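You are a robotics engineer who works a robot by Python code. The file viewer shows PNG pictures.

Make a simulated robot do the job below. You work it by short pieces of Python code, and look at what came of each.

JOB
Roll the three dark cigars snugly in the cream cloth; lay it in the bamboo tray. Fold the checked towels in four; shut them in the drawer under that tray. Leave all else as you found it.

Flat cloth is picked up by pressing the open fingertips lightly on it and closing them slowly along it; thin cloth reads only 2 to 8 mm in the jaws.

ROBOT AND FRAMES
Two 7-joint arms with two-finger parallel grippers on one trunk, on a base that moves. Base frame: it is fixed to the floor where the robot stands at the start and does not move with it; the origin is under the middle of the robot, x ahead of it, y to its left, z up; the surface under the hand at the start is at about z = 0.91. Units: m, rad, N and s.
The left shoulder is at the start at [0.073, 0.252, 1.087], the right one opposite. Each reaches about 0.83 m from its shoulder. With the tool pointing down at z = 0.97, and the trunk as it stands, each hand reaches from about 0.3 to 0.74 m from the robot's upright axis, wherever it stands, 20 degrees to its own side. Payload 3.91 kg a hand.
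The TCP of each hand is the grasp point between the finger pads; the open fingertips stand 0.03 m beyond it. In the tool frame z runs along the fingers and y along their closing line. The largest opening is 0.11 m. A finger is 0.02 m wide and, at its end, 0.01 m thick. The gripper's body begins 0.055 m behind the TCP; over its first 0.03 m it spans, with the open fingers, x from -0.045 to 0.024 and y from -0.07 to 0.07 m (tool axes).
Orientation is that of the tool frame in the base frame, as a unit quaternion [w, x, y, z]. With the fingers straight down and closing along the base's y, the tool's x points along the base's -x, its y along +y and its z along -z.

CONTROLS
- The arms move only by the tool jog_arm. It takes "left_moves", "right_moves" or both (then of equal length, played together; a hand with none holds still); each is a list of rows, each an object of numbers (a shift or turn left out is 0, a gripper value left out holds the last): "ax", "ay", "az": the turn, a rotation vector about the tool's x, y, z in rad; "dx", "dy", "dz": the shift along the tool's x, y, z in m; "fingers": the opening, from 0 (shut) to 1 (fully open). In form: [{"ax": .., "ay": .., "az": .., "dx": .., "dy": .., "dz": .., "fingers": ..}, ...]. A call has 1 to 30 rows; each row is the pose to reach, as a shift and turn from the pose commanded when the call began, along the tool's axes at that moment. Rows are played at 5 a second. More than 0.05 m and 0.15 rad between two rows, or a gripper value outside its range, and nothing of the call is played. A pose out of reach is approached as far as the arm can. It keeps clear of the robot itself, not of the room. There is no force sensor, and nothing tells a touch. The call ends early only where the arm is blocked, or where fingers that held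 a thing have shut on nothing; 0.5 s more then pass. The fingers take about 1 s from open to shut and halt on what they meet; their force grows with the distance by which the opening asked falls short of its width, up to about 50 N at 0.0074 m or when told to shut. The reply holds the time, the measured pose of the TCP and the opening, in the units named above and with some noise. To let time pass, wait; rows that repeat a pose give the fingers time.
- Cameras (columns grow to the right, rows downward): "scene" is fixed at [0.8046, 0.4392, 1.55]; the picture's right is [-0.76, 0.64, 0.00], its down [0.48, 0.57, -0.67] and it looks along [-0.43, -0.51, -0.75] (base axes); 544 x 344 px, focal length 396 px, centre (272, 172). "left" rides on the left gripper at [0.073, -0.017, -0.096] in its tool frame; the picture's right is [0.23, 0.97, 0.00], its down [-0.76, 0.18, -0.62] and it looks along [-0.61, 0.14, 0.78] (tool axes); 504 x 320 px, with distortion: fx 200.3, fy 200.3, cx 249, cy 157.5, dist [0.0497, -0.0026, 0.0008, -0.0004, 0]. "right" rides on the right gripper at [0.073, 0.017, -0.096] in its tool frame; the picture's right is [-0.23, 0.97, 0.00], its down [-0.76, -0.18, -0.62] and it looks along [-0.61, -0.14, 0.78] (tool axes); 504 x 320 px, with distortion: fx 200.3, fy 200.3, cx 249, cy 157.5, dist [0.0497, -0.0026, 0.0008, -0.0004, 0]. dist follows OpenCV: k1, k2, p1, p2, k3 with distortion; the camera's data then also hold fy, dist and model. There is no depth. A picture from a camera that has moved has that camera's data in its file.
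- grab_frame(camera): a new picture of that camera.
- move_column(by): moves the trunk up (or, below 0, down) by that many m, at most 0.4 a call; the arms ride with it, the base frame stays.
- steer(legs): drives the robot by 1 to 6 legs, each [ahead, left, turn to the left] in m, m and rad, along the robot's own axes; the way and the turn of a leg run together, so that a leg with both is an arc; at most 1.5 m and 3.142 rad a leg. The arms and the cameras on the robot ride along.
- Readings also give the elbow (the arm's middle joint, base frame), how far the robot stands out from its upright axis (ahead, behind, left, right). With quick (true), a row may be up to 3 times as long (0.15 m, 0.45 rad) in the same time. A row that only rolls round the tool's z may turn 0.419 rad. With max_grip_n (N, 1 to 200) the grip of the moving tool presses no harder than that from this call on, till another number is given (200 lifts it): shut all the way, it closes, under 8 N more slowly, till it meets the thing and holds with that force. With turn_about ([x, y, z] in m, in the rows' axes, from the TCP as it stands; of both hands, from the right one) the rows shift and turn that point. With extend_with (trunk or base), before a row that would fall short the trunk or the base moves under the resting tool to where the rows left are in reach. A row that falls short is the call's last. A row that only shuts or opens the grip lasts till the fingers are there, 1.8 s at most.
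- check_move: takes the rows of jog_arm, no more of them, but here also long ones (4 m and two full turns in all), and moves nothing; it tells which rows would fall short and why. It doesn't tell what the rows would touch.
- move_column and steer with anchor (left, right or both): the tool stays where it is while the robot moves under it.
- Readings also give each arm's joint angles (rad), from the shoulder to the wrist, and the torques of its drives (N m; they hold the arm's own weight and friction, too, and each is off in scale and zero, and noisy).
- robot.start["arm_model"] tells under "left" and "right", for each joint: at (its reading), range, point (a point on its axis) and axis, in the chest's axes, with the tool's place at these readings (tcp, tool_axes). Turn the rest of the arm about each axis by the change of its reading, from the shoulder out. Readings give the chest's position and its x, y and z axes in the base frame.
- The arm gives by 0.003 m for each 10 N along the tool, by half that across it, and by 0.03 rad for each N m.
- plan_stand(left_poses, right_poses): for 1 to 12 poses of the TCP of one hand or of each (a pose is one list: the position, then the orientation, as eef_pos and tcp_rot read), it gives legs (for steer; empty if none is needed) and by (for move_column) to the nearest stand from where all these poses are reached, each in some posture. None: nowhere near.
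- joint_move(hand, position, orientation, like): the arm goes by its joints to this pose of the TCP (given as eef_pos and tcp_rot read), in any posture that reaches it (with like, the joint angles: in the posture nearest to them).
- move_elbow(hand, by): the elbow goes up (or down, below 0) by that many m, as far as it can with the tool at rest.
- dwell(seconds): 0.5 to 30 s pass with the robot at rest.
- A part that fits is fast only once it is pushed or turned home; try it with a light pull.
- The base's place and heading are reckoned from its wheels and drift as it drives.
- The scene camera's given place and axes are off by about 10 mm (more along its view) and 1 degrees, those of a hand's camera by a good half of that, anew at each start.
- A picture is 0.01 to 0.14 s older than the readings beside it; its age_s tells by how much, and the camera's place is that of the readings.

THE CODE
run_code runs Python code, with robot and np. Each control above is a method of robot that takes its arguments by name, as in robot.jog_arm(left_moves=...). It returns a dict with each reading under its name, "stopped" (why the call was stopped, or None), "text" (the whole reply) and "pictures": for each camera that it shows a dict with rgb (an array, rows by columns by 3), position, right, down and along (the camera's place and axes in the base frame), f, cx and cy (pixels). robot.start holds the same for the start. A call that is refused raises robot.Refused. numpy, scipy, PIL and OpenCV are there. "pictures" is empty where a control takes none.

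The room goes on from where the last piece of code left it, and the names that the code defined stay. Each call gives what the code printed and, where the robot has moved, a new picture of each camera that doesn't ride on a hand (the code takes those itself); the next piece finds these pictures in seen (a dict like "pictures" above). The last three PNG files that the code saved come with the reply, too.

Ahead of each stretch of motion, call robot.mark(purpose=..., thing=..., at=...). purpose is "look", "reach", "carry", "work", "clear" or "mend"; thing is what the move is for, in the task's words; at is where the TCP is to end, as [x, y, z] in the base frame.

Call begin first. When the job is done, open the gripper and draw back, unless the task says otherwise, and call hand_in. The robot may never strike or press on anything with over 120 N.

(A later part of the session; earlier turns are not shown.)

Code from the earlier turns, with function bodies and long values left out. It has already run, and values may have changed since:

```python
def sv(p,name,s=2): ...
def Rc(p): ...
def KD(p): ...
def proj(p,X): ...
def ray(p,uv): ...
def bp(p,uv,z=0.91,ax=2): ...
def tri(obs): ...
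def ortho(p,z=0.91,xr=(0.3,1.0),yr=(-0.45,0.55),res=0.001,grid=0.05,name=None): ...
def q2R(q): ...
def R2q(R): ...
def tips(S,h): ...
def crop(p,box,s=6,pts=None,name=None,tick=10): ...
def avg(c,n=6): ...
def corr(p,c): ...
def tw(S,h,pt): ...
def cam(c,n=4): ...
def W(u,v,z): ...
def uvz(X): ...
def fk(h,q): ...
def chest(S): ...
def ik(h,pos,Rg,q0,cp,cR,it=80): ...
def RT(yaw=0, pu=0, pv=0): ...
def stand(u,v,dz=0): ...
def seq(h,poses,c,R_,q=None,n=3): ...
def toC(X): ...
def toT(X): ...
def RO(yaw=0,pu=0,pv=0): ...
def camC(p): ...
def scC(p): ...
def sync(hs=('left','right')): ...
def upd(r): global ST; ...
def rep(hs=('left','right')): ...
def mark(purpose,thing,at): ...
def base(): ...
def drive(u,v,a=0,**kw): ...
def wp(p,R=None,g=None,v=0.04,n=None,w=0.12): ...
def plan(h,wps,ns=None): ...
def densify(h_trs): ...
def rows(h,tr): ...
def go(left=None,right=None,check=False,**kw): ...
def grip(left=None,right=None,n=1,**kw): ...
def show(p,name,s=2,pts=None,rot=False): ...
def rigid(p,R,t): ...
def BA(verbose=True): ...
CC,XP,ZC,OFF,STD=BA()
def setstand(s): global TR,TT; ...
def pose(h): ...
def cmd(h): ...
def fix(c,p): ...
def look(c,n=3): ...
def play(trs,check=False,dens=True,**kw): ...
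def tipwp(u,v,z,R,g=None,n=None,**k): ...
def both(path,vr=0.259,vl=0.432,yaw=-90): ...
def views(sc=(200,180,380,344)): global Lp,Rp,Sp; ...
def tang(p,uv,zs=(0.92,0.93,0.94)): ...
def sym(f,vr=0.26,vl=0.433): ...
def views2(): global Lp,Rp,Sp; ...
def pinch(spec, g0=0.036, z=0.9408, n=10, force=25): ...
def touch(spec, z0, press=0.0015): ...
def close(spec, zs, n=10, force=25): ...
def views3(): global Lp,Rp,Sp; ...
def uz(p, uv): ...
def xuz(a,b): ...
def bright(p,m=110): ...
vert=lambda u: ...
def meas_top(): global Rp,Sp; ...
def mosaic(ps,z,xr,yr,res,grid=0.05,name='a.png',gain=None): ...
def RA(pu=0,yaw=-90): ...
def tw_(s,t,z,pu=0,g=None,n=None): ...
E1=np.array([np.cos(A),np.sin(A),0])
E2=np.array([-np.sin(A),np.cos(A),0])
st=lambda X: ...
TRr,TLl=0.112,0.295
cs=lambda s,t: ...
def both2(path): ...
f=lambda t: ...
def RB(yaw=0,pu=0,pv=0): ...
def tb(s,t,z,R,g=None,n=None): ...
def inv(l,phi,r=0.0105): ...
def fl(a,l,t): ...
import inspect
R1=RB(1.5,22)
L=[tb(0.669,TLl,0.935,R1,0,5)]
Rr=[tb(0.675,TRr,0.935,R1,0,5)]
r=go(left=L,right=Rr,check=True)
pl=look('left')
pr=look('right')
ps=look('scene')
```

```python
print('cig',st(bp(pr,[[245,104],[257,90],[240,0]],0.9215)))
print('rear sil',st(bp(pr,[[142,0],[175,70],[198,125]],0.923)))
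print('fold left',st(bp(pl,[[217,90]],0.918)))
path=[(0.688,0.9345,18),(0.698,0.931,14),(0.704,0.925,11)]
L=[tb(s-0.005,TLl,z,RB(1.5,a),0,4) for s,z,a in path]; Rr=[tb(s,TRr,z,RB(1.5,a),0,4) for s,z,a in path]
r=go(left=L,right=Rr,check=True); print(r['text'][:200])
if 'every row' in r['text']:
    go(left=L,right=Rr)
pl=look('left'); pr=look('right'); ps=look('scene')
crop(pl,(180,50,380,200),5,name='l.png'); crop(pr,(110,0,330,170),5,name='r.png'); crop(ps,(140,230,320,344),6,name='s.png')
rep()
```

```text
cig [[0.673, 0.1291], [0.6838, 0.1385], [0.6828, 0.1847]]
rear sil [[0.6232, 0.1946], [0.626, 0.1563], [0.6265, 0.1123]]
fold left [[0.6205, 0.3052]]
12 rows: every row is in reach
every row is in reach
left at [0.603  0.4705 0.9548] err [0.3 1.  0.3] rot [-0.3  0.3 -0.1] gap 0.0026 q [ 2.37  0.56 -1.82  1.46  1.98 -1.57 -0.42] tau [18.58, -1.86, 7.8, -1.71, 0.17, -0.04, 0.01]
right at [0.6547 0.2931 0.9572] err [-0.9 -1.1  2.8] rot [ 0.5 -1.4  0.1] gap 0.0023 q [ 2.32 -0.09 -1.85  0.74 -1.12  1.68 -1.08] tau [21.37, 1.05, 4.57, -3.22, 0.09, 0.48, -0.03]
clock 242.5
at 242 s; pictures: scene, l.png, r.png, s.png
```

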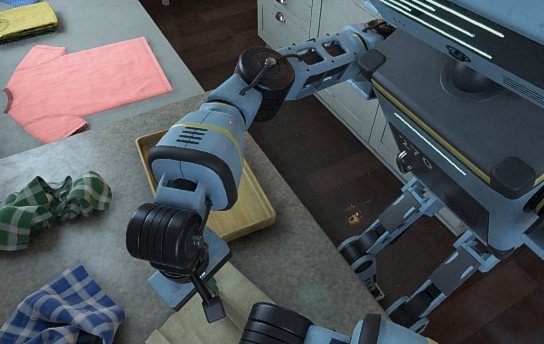

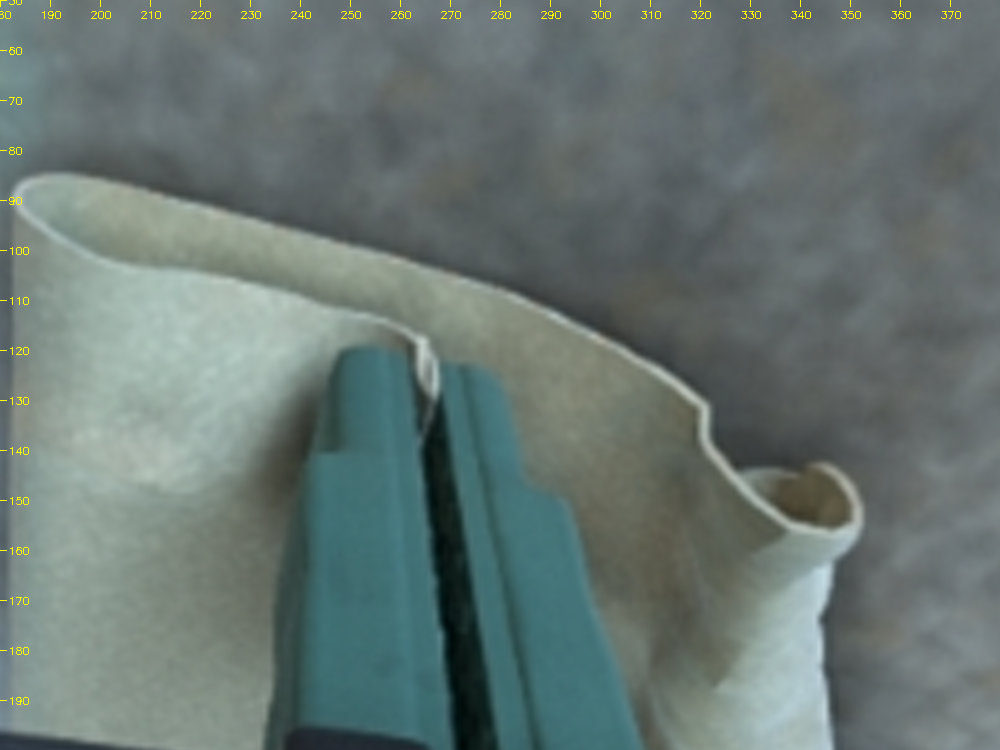

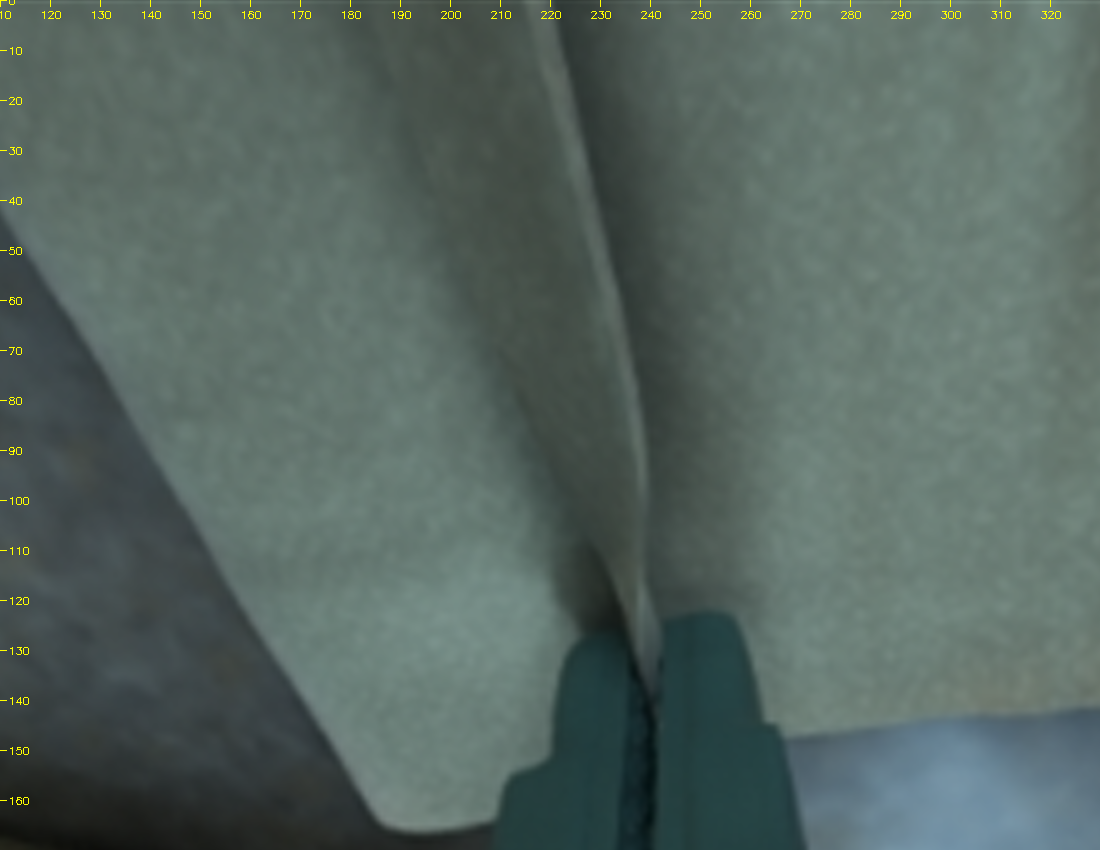

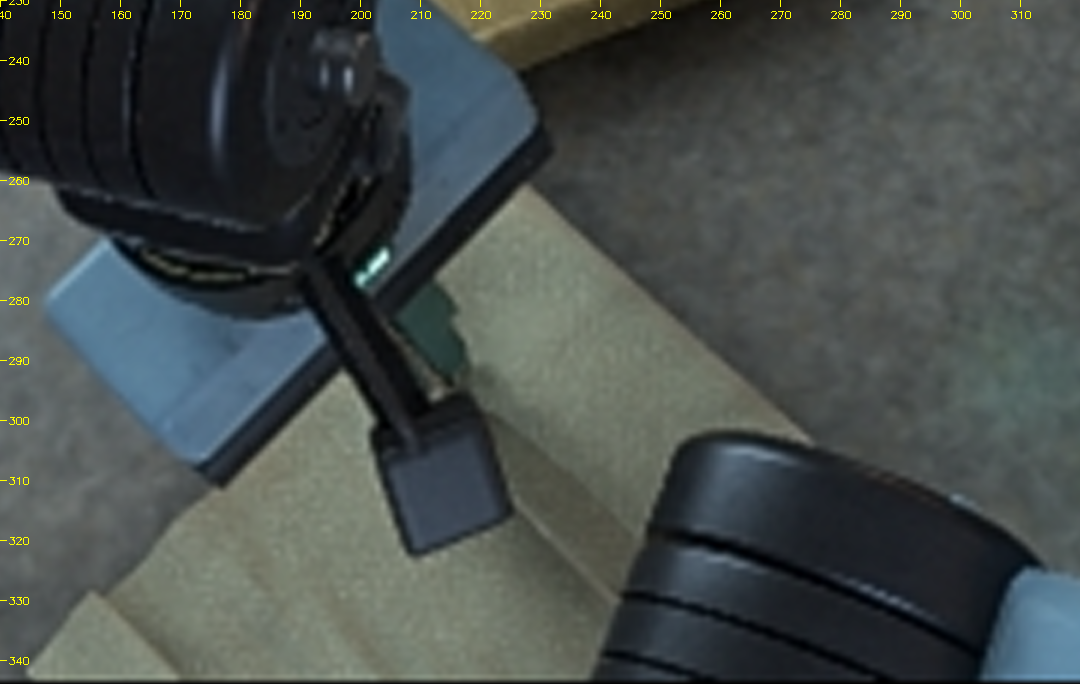

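```python
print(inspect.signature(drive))
mark('clear','cream cloth',[*cs(0.73,0.2),1.04])
path=[(0.712,0.927,11,0.018,4),(0.720,0.945,8,0.024,2),(0.728,1.01,0,0.035,4)]
L=[tb(s-0.005,TLl,z,RB(0,a),g,n) for s,z,a,g,n in path]; Rr=[tb(s,TRr,z,RB(0,a),g,n) for s,z,a,g,n in path]
r=go(left=L,right=Rr,check=True); print(r['text'][:200])
if 'every row' in r['text']:
    r=go(left=L,right=Rr)
print(r['text'])
pl=look('left'); pr=look('right'); ps=look('scene')
show(pl,'l.png',2); show(pr,'r.png',2); crop(ps,(140,230,320,344),6,name='s.png')
rep()
```

```text
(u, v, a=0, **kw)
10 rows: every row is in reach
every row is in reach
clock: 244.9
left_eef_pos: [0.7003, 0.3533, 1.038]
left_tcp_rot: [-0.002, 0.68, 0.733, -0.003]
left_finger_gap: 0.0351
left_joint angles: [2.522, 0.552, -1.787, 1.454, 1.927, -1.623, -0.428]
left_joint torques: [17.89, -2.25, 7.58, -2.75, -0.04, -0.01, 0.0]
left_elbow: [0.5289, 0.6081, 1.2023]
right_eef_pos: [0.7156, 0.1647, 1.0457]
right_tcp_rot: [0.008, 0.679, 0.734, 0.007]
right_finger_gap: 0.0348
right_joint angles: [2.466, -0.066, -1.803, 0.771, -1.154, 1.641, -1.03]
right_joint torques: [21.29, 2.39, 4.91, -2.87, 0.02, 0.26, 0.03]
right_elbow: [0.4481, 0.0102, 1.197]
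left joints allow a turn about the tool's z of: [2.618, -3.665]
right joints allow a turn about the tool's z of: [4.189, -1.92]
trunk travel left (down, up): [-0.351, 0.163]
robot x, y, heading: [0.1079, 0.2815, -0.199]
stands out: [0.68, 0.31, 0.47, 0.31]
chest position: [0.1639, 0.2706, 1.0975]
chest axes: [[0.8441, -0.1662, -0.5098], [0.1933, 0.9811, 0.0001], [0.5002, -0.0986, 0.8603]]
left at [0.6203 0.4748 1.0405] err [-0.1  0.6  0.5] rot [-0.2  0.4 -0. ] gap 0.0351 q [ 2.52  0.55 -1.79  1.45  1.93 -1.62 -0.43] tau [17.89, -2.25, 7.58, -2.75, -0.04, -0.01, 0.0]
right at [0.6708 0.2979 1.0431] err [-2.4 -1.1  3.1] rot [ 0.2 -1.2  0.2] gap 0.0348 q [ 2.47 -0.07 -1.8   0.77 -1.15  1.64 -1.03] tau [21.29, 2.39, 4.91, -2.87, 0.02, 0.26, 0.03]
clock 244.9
at 245 s; pictures: scene, l.png, r.png, s.png
```

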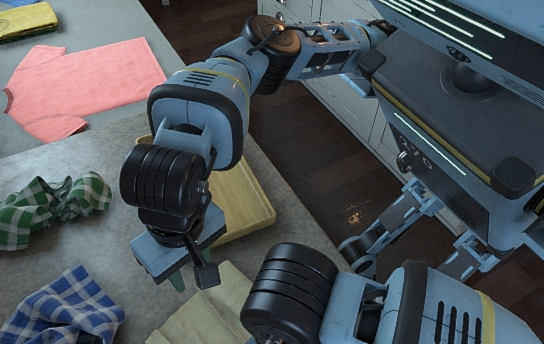

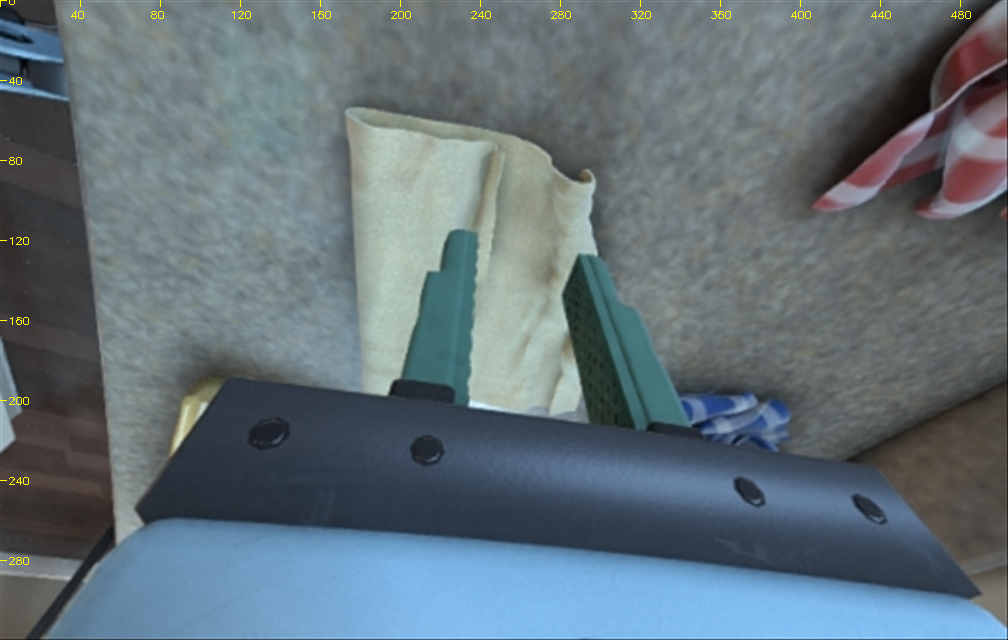

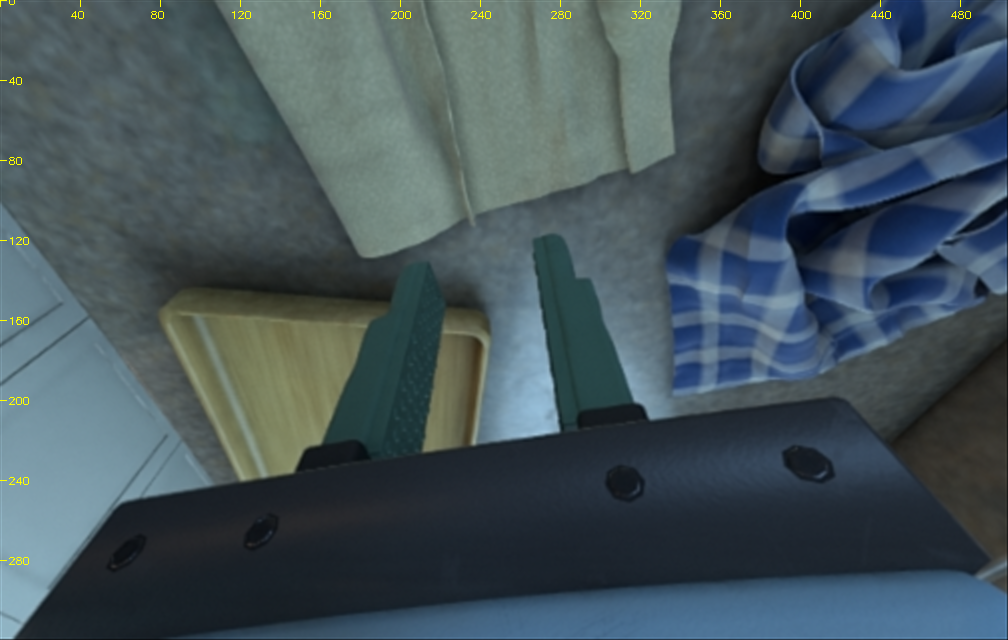

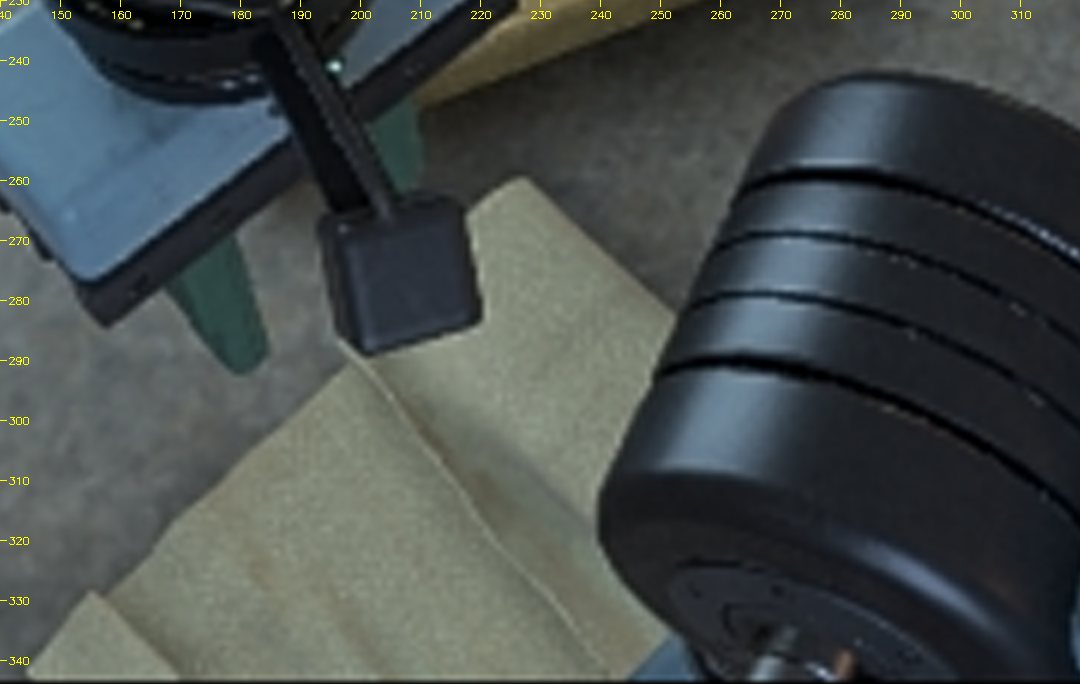

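```python
crop(pl,(160,40,330,215),6,name='l.png'); crop(pr,(100,0,350,140),5,name='r.png')
mosaic([pl,pr,ps],0.914,(0.50,0.85),(0.22,0.56),0.0004,0.02,'s.png',1.0)
print('right corner',st(bp(pr,[[337,76],[315,86],[236,108],[183,128],[340,0]],0.914)))
print('left',st(bp(pl,[[174,55],[250,73],[275,80],[292,90],[297,88],[296,110],[298,125]],0.916)))
```

```text
Traceback (most recent call last):
  File "code98", line 2, in <module>
    mosaic([pl,pr,ps],0.914,(0.50,0.85),(0.22,0.56),0.0004,0.02,'s.png',1.0)
    ~~~~~~^^^^^^^^^^^^^^^^^^^^^^^^^^^^^^^^^^^^^^^^^^^^^^^^^^^^^^^^^^^^^^^^^^
  File "code67", line 7, in mosaic
    if gain: q['rgb']=np.clip(p['rgb'].astype(float)*gain[i],0,255)
                                                     ~~~~^^^
TypeError: 'float' object is not subscriptable
at 245 s; pictures: l.png, r.png
```

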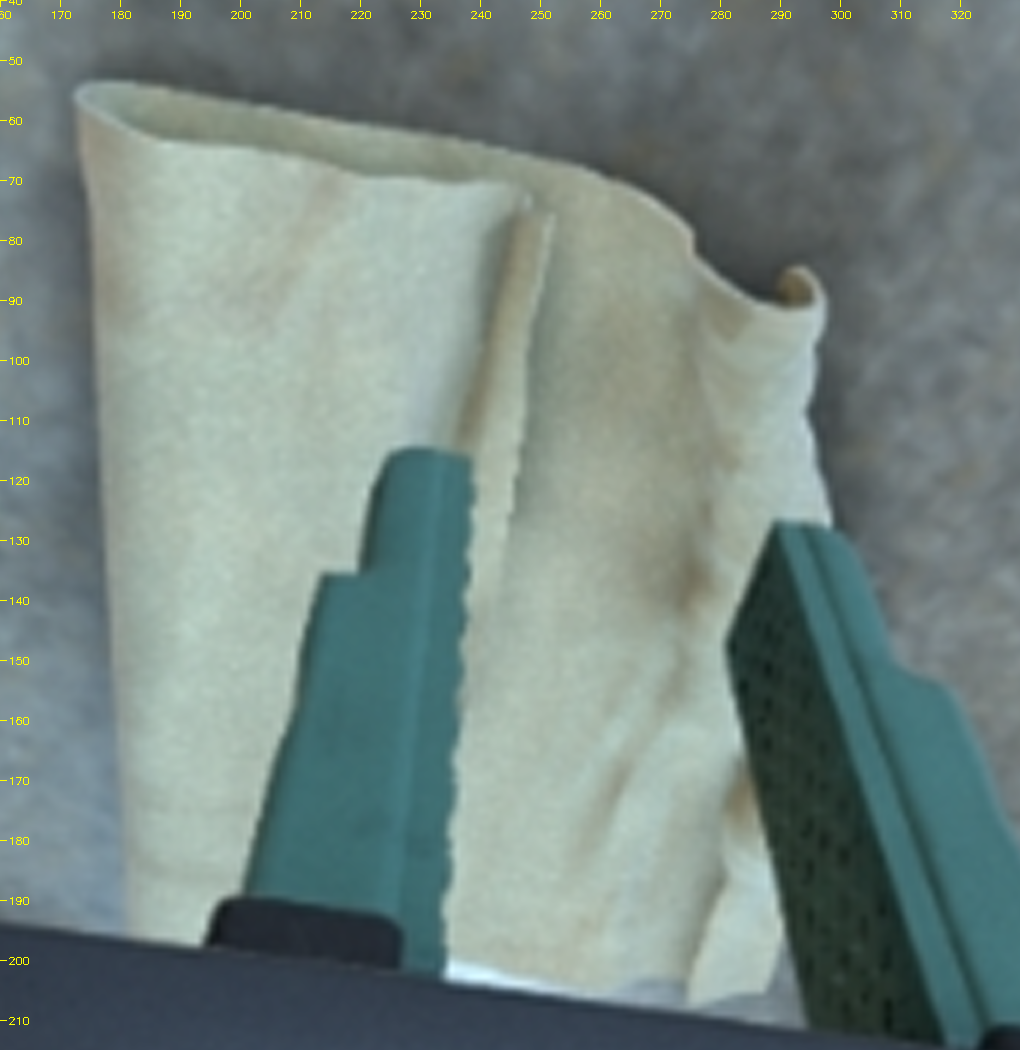

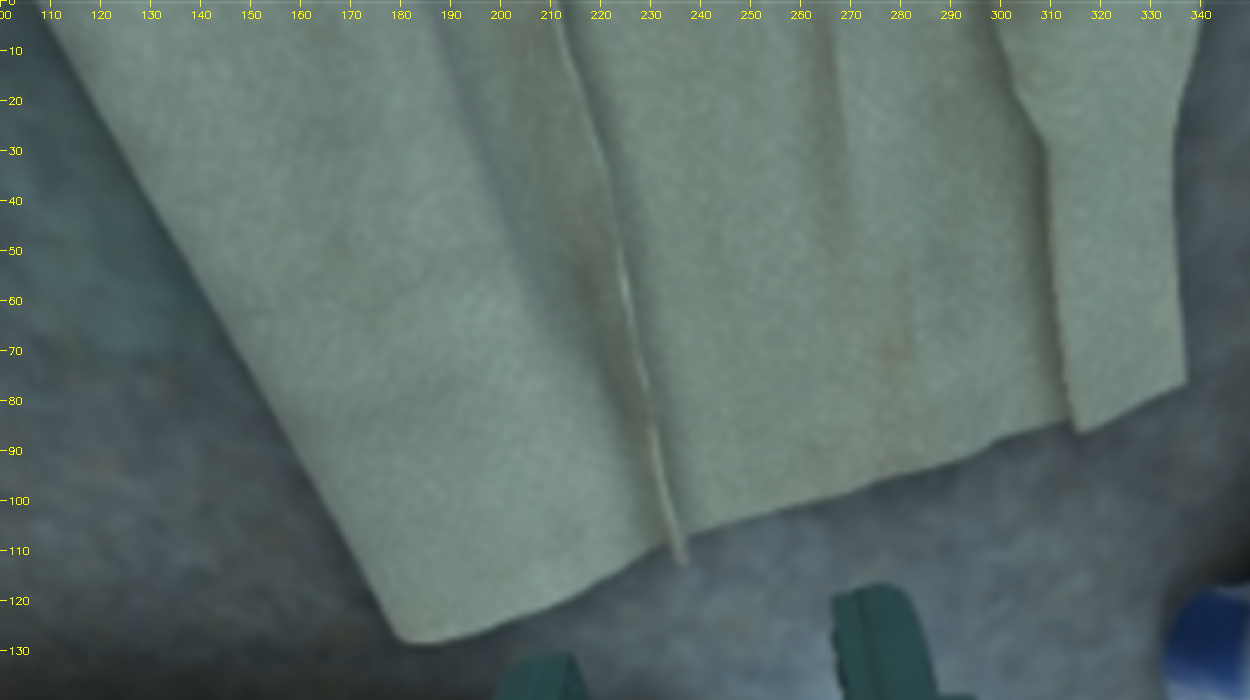

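```python
def prof(p,uvs,t):
    out=[]
    for uv in uvs:
        a=bp(p,[uv],0.90)[0]; b=bp(p,[uv],0.95)[0]
        k=(t-a@E2)/((b-a)@E2); X=a+k*(b-a); out.append((round(X@E1,4),round(X[2],4)))
    return out
Lp=[[173,56],[180,53.5],[210,60],[240,64],[258,68],[270,74],[275,79],[276,84],[283,89],[291,91.5],[297,89],[296,86],[293,84.5],[290,88]]
print(st(bp(pl,Lp,0.913)))
print(prof(pl,Lp,0.311))
Rp=[[240,107],[270,98],[298,88],[312,84],[315,86],[337,76],[335,30],[340,5],[309,30],[300,5]]
print(st(bp(pr,Rp,0.913)))
print(prof(pr,Rp[:6],0.091))
print('far edge from left',st(bp(pl,[[296,98],[294,108],[297,120],[299,128],[290,197],[287,205],[275,207]],0.916)))
print('scene',st(bp(ps,[[155,328],[145,341],[168,344]],0.913)))
print('tri',st(np.array([tri([(ps,[155,328]),(pr,[315,86]),(pl,[275,207])])[0]])) if False else tri([(ps,[155,328]),(pr,[315,86]),(pl,[275,207])]))
print(tri([(ps,[145,341]),(pr,[337,76]),(pl,[287,205])]))
```

```text
[[0.6335, 0.3057], [0.6403, 0.3096], [0.6698, 0.3106], [0.7002, 0.3137], [0.7193, 0.3141], [0.7332, 0.3111], [0.7399, 0.3073], [0.7426, 0.3025], [0.7519, 0.2989], [0.7615, 0.2982], [0.767, 0.3022], [0.7647, 0.3051], [0.7609, 0.3059], [0.7591, 0.3016]]
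[(np.float64(0.6388), np.float64(0.9314)), (np.float64(0.6416), np.float64(0.9181)), (np.float64(0.67), np.float64(0.9146)), (np.float64(0.7004), np.float64(0.9022)), (np.float64(0.7205), np.float64(0.9007)), (np.float64(0.7332), np.float64(0.9127)), (np.float64(0.7374), np.float64(0.9262)), (np.float64(0.7369), np.float64(0.9413)), (np.float64(0.7426), np.float64(0.9511)), (np.float64(0.75), np.float64(0.953)), (np.float64(0.758), np.float64(0.942)), (np.float64(0.7586), np.float64(0.9334)), (np.float64(0.7559), np.float64(0.9307)), (np.float64(0.7506), np.float64(0.9437))]
[[0.7171, 0.0908], [0.7527, 0.0933], [0.7844, 0.0971], [0.7995, 0.0979], [0.8027, 0.0949], [0.8255, 0.0999], [0.8211, 0.1426], [0.8242, 0.1601], [0.7977, 0.1483], [0.7905, 0.1683]]
[(np.float64(0.7171), np.float64(0.9135)), (np.float64(0.753), np.float64(0.9076)), (np.float64(0.7874), np.float64(0.8978)), (np.float64(0.804), np.float64(0.8959)), (np.float64(0.8053), np.float64(0.9036)), (np.float64(0.8341), np.float64(0.8901))]
far edge from left [[0.7688, 0.2933], [0.7709, 0.2815], [0.78, 0.2675], [0.7866, 0.2575], [0.8206, 0.1303], [0.8227, 0.1093], [0.8042, 0.0994]]
scene [[0.8003, 0.0934], [0.8226, 0.0994], [0.8, 0.1279]]
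tri (array([0.7493, 0.303 , 0.9151]), [0.0025, 0.0004, 0.0029])
(array([0.7701, 0.3125, 0.9105]), [0.0029, 0.0014, 0.0025])
at 245 s; pictures: none, as the robot has not moved
```

```python
pl0,pr0=pl,pr
mark('reach','cream cloth',[*cs(0.75,0.295),0.96])
r=drive(0.10,0.385,0,anchor='both')
print(r['stopped'] if r else None, base()); rep()
pl=look('left'); pr=look('right')
import cv2
def reg(p0,p1,xr,yr,z=ZC,res=0.0005):
    def o(p):
        xs=np.arange(*xr,res); ys=np.arange(*yr,res); X,Y=np.meshgrid(xs,ys,indexing='ij')
        uv=np.array(proj(p,np.c_[X.ravel(),Y.ravel(),np.full(X.size,z)])).reshape(*X.shape,2).astype(np.float32)
        g=cv2.remap(p['rgb'].astype(np.float32).mean(2),uv[...,0],uv[...,1],cv2.INTER_LINEAR)
        return g-cv2.GaussianBlur(g,(0,0),20)
    a,b=o(p0),o(p1); w=cv2.createHanningWindow(a.shape[::-1],cv2.CV_32F)
    m=30; c=cv2.matchTemplate(b,a[m:-m,m:-m],cv2.TM_CCOEFF_NORMED); i,j=np.unravel_index(c.argmax(),c.shape)
    return (i-m)*res,(j-m)*res,c.max()
print(reg(pl0,pl,(0.48,0.74),(0.48,0.56)),reg(pr0,pr,(0.56,0.80),(0.24,0.36)))
show(pl,'l.png',2); show(pr,'r.png',2)
```

```text
base [0.0968 0.3831 0.0023]
None (np.float64(0.09684701631951842), np.float64(0.38308085490123894), np.float64(0.0022838303785718828))
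left at [0.6189 0.4741 1.0407] err [0. 0. 0.] rot [0. 0. 0.] gap 0.0351 q [ 2.55  0.4  -1.77  1.56  1.99 -1.56 -0.19] tau [17.79, -0.6, 7.42, -2.73, -0.12, -0.01, -0.05]
right at [0.6692 0.2973 1.0426] err [0. 0. 0.] rot [0. 0. 0.] gap 0.0348 q [ 2.55  0.33 -1.82  1.34 -1.15  1.56 -0.87] tau [19.27, 1.15, 6.84, -2.9, 0.08, 0.21, 0.09]
clock 247.7
(np.float64(0.0), np.float64(0.0005), np.float32(0.97276735)) (np.float64(0.0), np.float64(0.0), np.float32(0.980487))
at 248 s; pictures: scene, l.png, r.png
```

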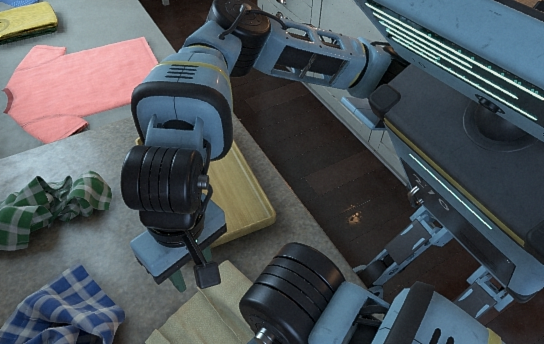

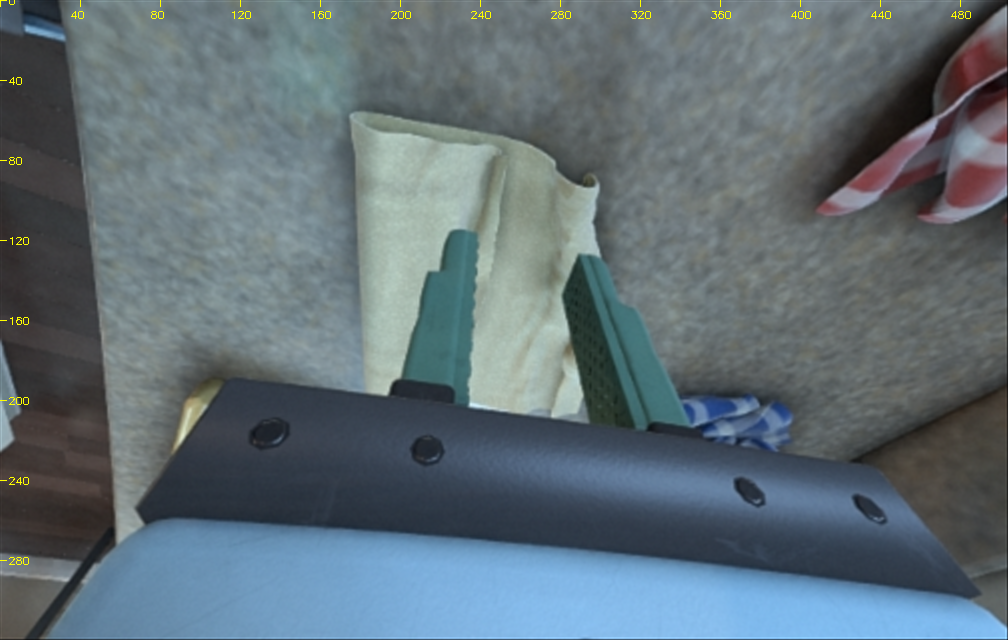

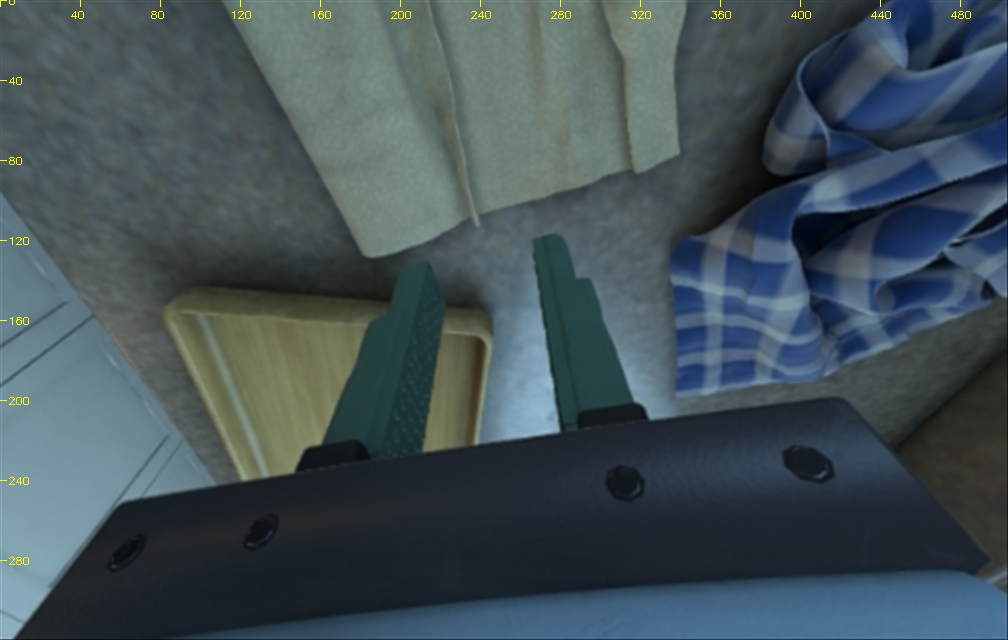

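```python
pl0,pr0=pl,pr
L=[tb(0.762,0.300,0.965,RB(0,0),0.04)]; Rr=[tb(0.808,TRr,0.965,RB(0,0),0.035)]
r=go(left=L,right=Rr,check=True); print(r['text'][:200])
if 'every row' in r['text']: go(left=L,right=Rr)
pl=look('left'); pr=look('right'); rep()
crop(pl,(170,40,350,220),6,name='l.png'); crop(pl0,(230,50,320,140),10,name='s.png'); show(pr,'r.png',2)
```

```text
3 rows: every row is in reach
every row is in reach
left at [0.6561 0.49   0.9949] err [-0.6  0.7 -0.1] rot [-0.3 -0.1 -0. ] gap 0.0412 q [ 2.45  0.4  -1.8   1.47  1.9  -1.51 -0.28] tau [19.11, -0.39, 7.43, -2.07, -0.16, 0.18, 0.04]
right at [0.7502 0.3202 0.9956] err [-0.2  0.3  0.6] rot [ 0.  -0.2  0.2] gap 0.0348 q [ 2.38  0.07 -1.84  0.8  -1.2   1.59 -1.14] tau [21.86, 1.42, 4.57, -2.42, -0.05, 0.13, 0.07]
clock 248.8
at 249 s; pictures: scene, l.png, s.png, r.png
```

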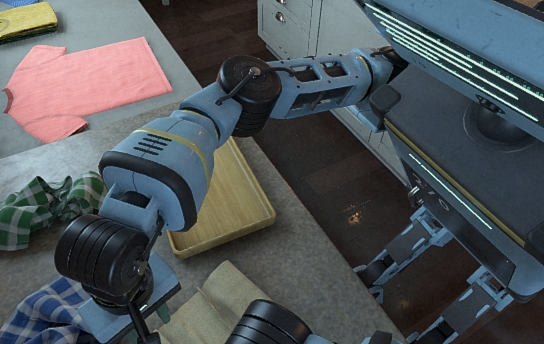

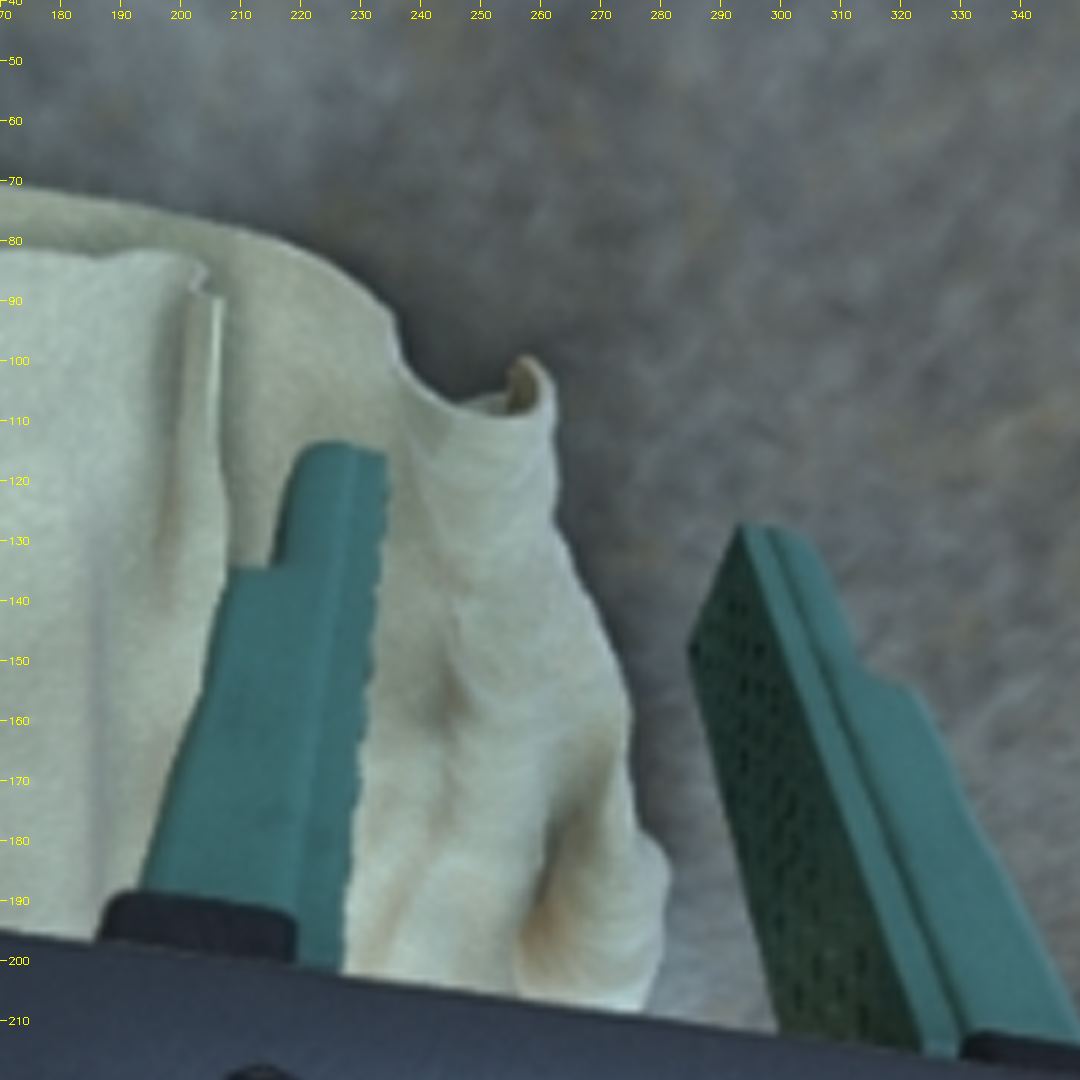

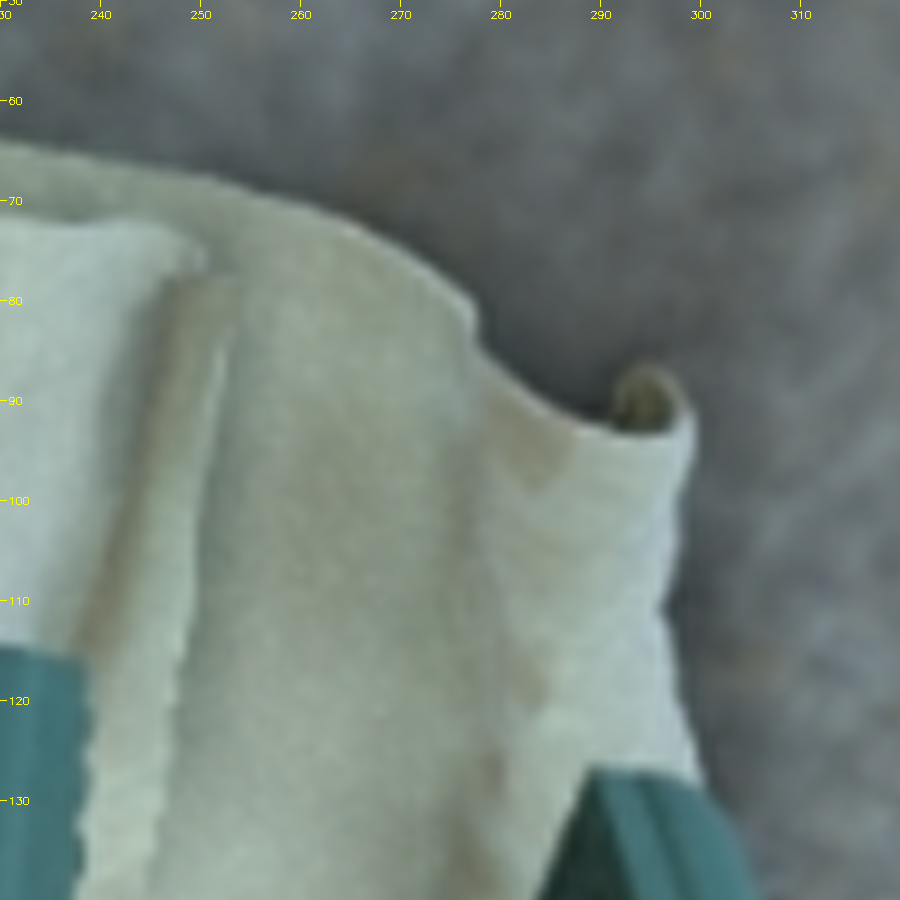

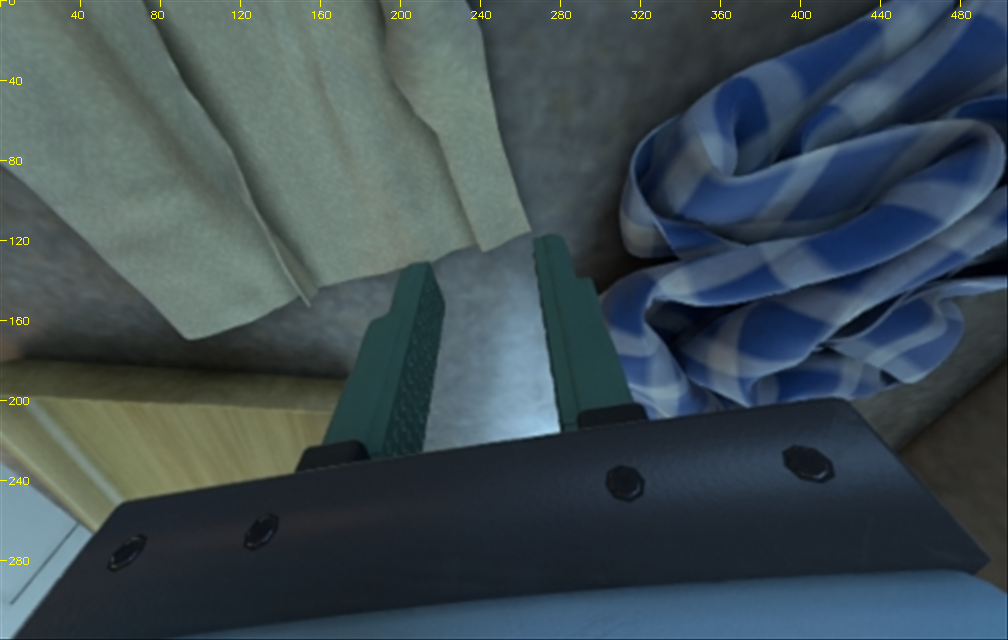

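```python
def T2(a,b,pa=None,pb=None):
    X,e=tri([(pa or pl0,a),(pb or pl,b)]); return st(np.array([X]))[0]+[round(X[2],4)],e
for a,b in [([277,80],[235,92]),([278,85],[237,99]),([286,91.5],[245,107]),([293,93.3],[253,109.5]),([298.5,92],[261,107]),([295,86.5],[258,99.3]),([291.5,89],[255,103]),([296,111],[262.5,127]),([253,77.5],[207,90]),([250,75],[204,85])]:
    print(T2(a,b))
crop(pr0,(280,0,360,110),9,name='s.png'); crop(pr,(180,0,280,140),7,name='r.png')
```

```text
([0.7385, 0.3097, np.float64(0.9225)], [0.0003, 0.0003])
([0.741, 0.3051, np.float64(0.9243)], [0.0002, 0.0002])
([0.7484, 0.3042, np.float64(0.9352)], [0.0001, 0.0001])
([0.7549, 0.3051, np.float64(0.9387)], [0.0001, 0.0001])
([0.762, 0.3054, np.float64(0.9316)], [0.0002, 0.0002])
([0.7594, 0.307, np.float64(0.9212)], [0.0004, 0.0004])
([0.7577, 0.3026, np.float64(0.9189)], [0.0001, 0.0001])
([0.7707, 0.2807, np.float64(0.9207)], [0.0005, 0.0005])
([0.7144, 0.3046, np.float64(0.9174)], [0.0004, 0.0004])
([0.7109, 0.305, np.float64(0.9105)], [0.0003, 0.0003])
at 249 s; pictures: s.png, r.png
```

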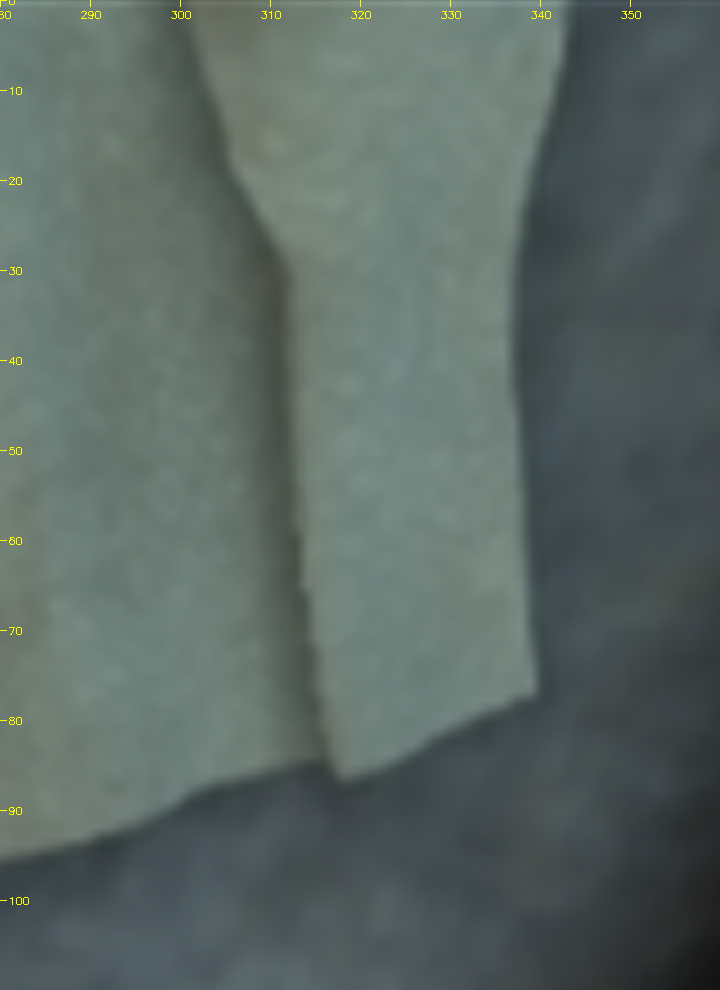

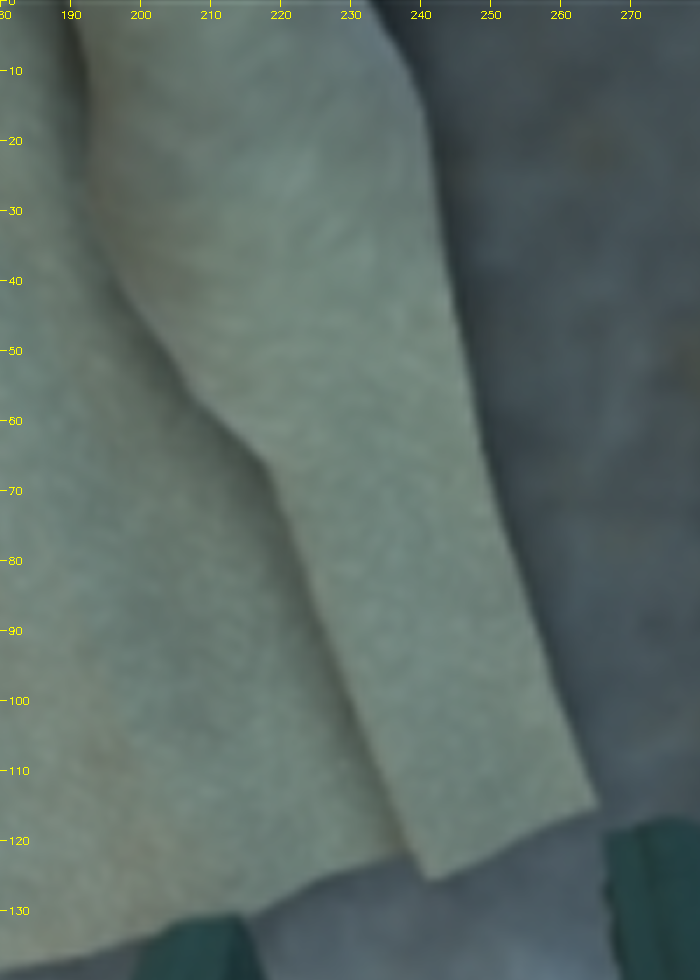

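```python
mark('mend','cream cloth',[*cs(0.75,0.295),0.955])
go(left=[tb(0.754,0.295,0.925,RB(0,0),0.036,4),tb(0.750,0.295,0.925,RB(0,0),0.0,6),tb(0.750,0.295,0.925,RB(0,0),0.0,1)],max_grip_n=25)
rep(['left'])
go(left=[tb(0.742,0.295,0.945,RB(0,-15),0,3),tb(0.733,0.295,0.955,RB(0,-35),0,3)])
pl=look('left'); rep(['left'])
crop(pl,(170,40,350,220),6,name='l.png')
```

```text
left at [0.6469 0.4817 0.9548] err [ 0.5  0.4 -0.2] rot [-0.3  0.   0.1] gap 0.0026 q [ 2.41  0.39 -1.84  1.54  1.86 -1.43 -0.23] tau [18.52, -1.04, 7.56, -1.97, -0.05, 0.05, 0.01]
clock 252.9
left at [0.613  0.4727 0.9796] err [-0.4  0.3 -0. ] rot [-0.2  0.  -0.1] gap 0.0026 q [ 2.61  0.37 -1.97  2.03  1.31 -1.37  0.36] tau [15.52, -0.42, 6.83, -3.29, -0.59, -0.17, -0.06]
clock 254.6
at 255 s; pictures: scene, l.png
```

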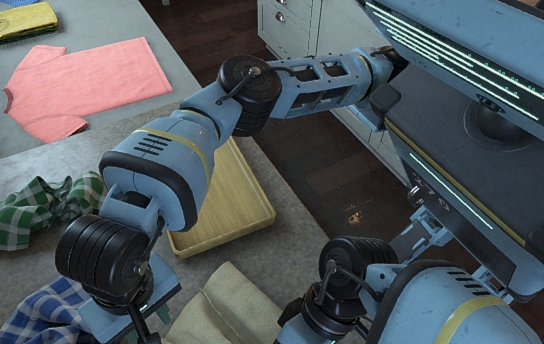

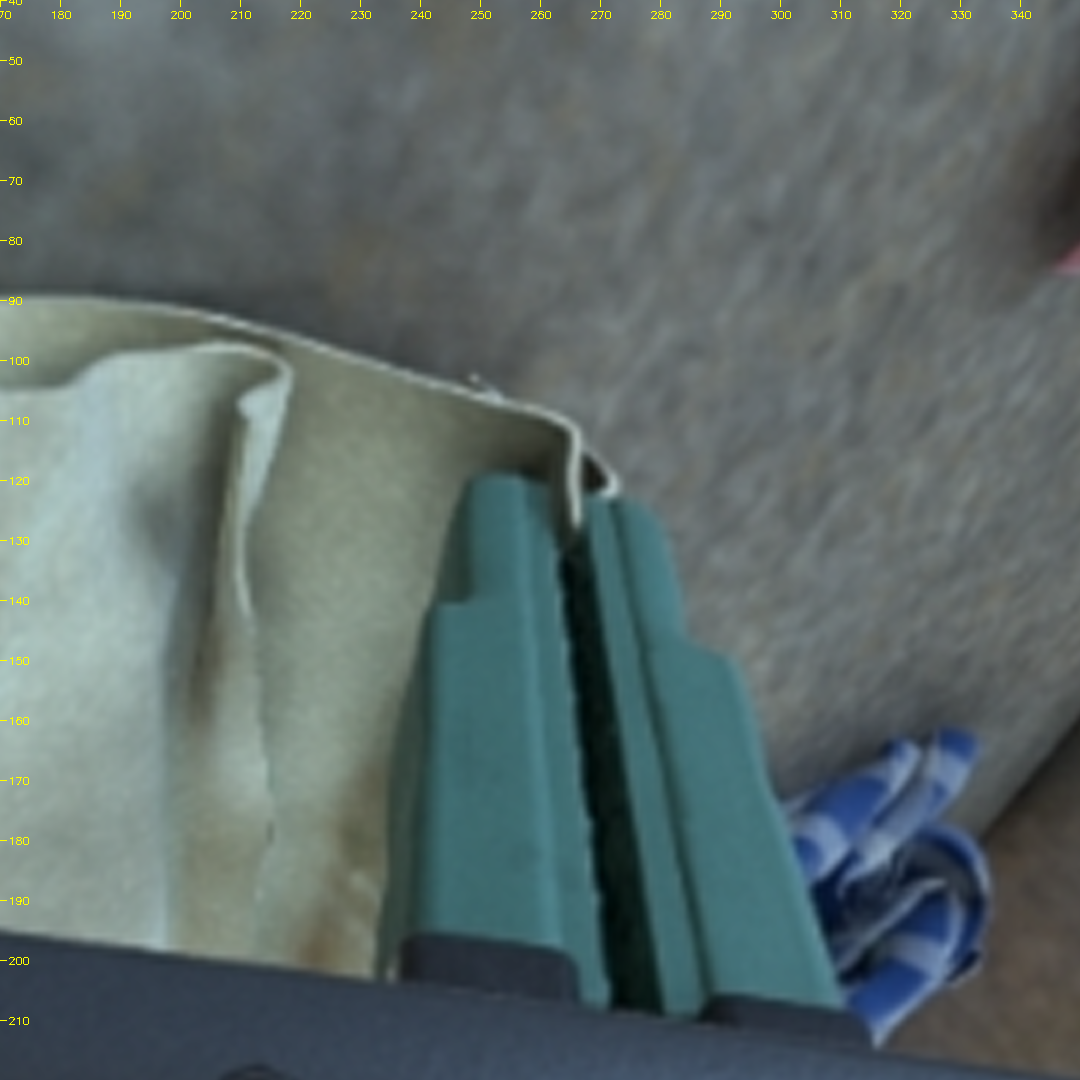

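```python
for t in (0.30,0.305,0.31,0.315): print(t,[(float(a),float(b)) for a,b in prof(pl,[[249,103],[272,121],[266,112],[266,126],[240,103],[210,94],[218,102],[185,90]],t)])
show(pl,'l.png',2)
pr=look('right'); show(pr,'r.png',2)
```

```text
0.3 [(0.7465, 0.9185), (0.7474, 0.9488), (0.7521, 0.9354), (0.7374, 0.9536), (0.738, 0.9172), (0.72, 0.8984), (0.7197, 0.9127), (0.7023, 0.8895)]
0.305 [(0.7389, 0.9274), (0.7398, 0.9555), (0.7441, 0.9431), (0.7304, 0.96), (0.731, 0.9262), (0.7143, 0.9087), (0.714, 0.922), (0.6979, 0.9004)]
0.31 [(0.7313, 0.9363), (0.7321, 0.9623), (0.7361, 0.9508), (0.7234, 0.9663), (0.724, 0.9352), (0.7085, 0.919), (0.7083, 0.9313), (0.6934, 0.9114)]
0.315 [(0.7236, 0.9452), (0.7244, 0.969), (0.728, 0.9585), (0.7165, 0.9727), (0.717, 0.9441), (0.7028, 0.9293), (0.7026, 0.9406), (0.6889, 0.9224)]
at 255 s; pictures: l.png, r.png
```

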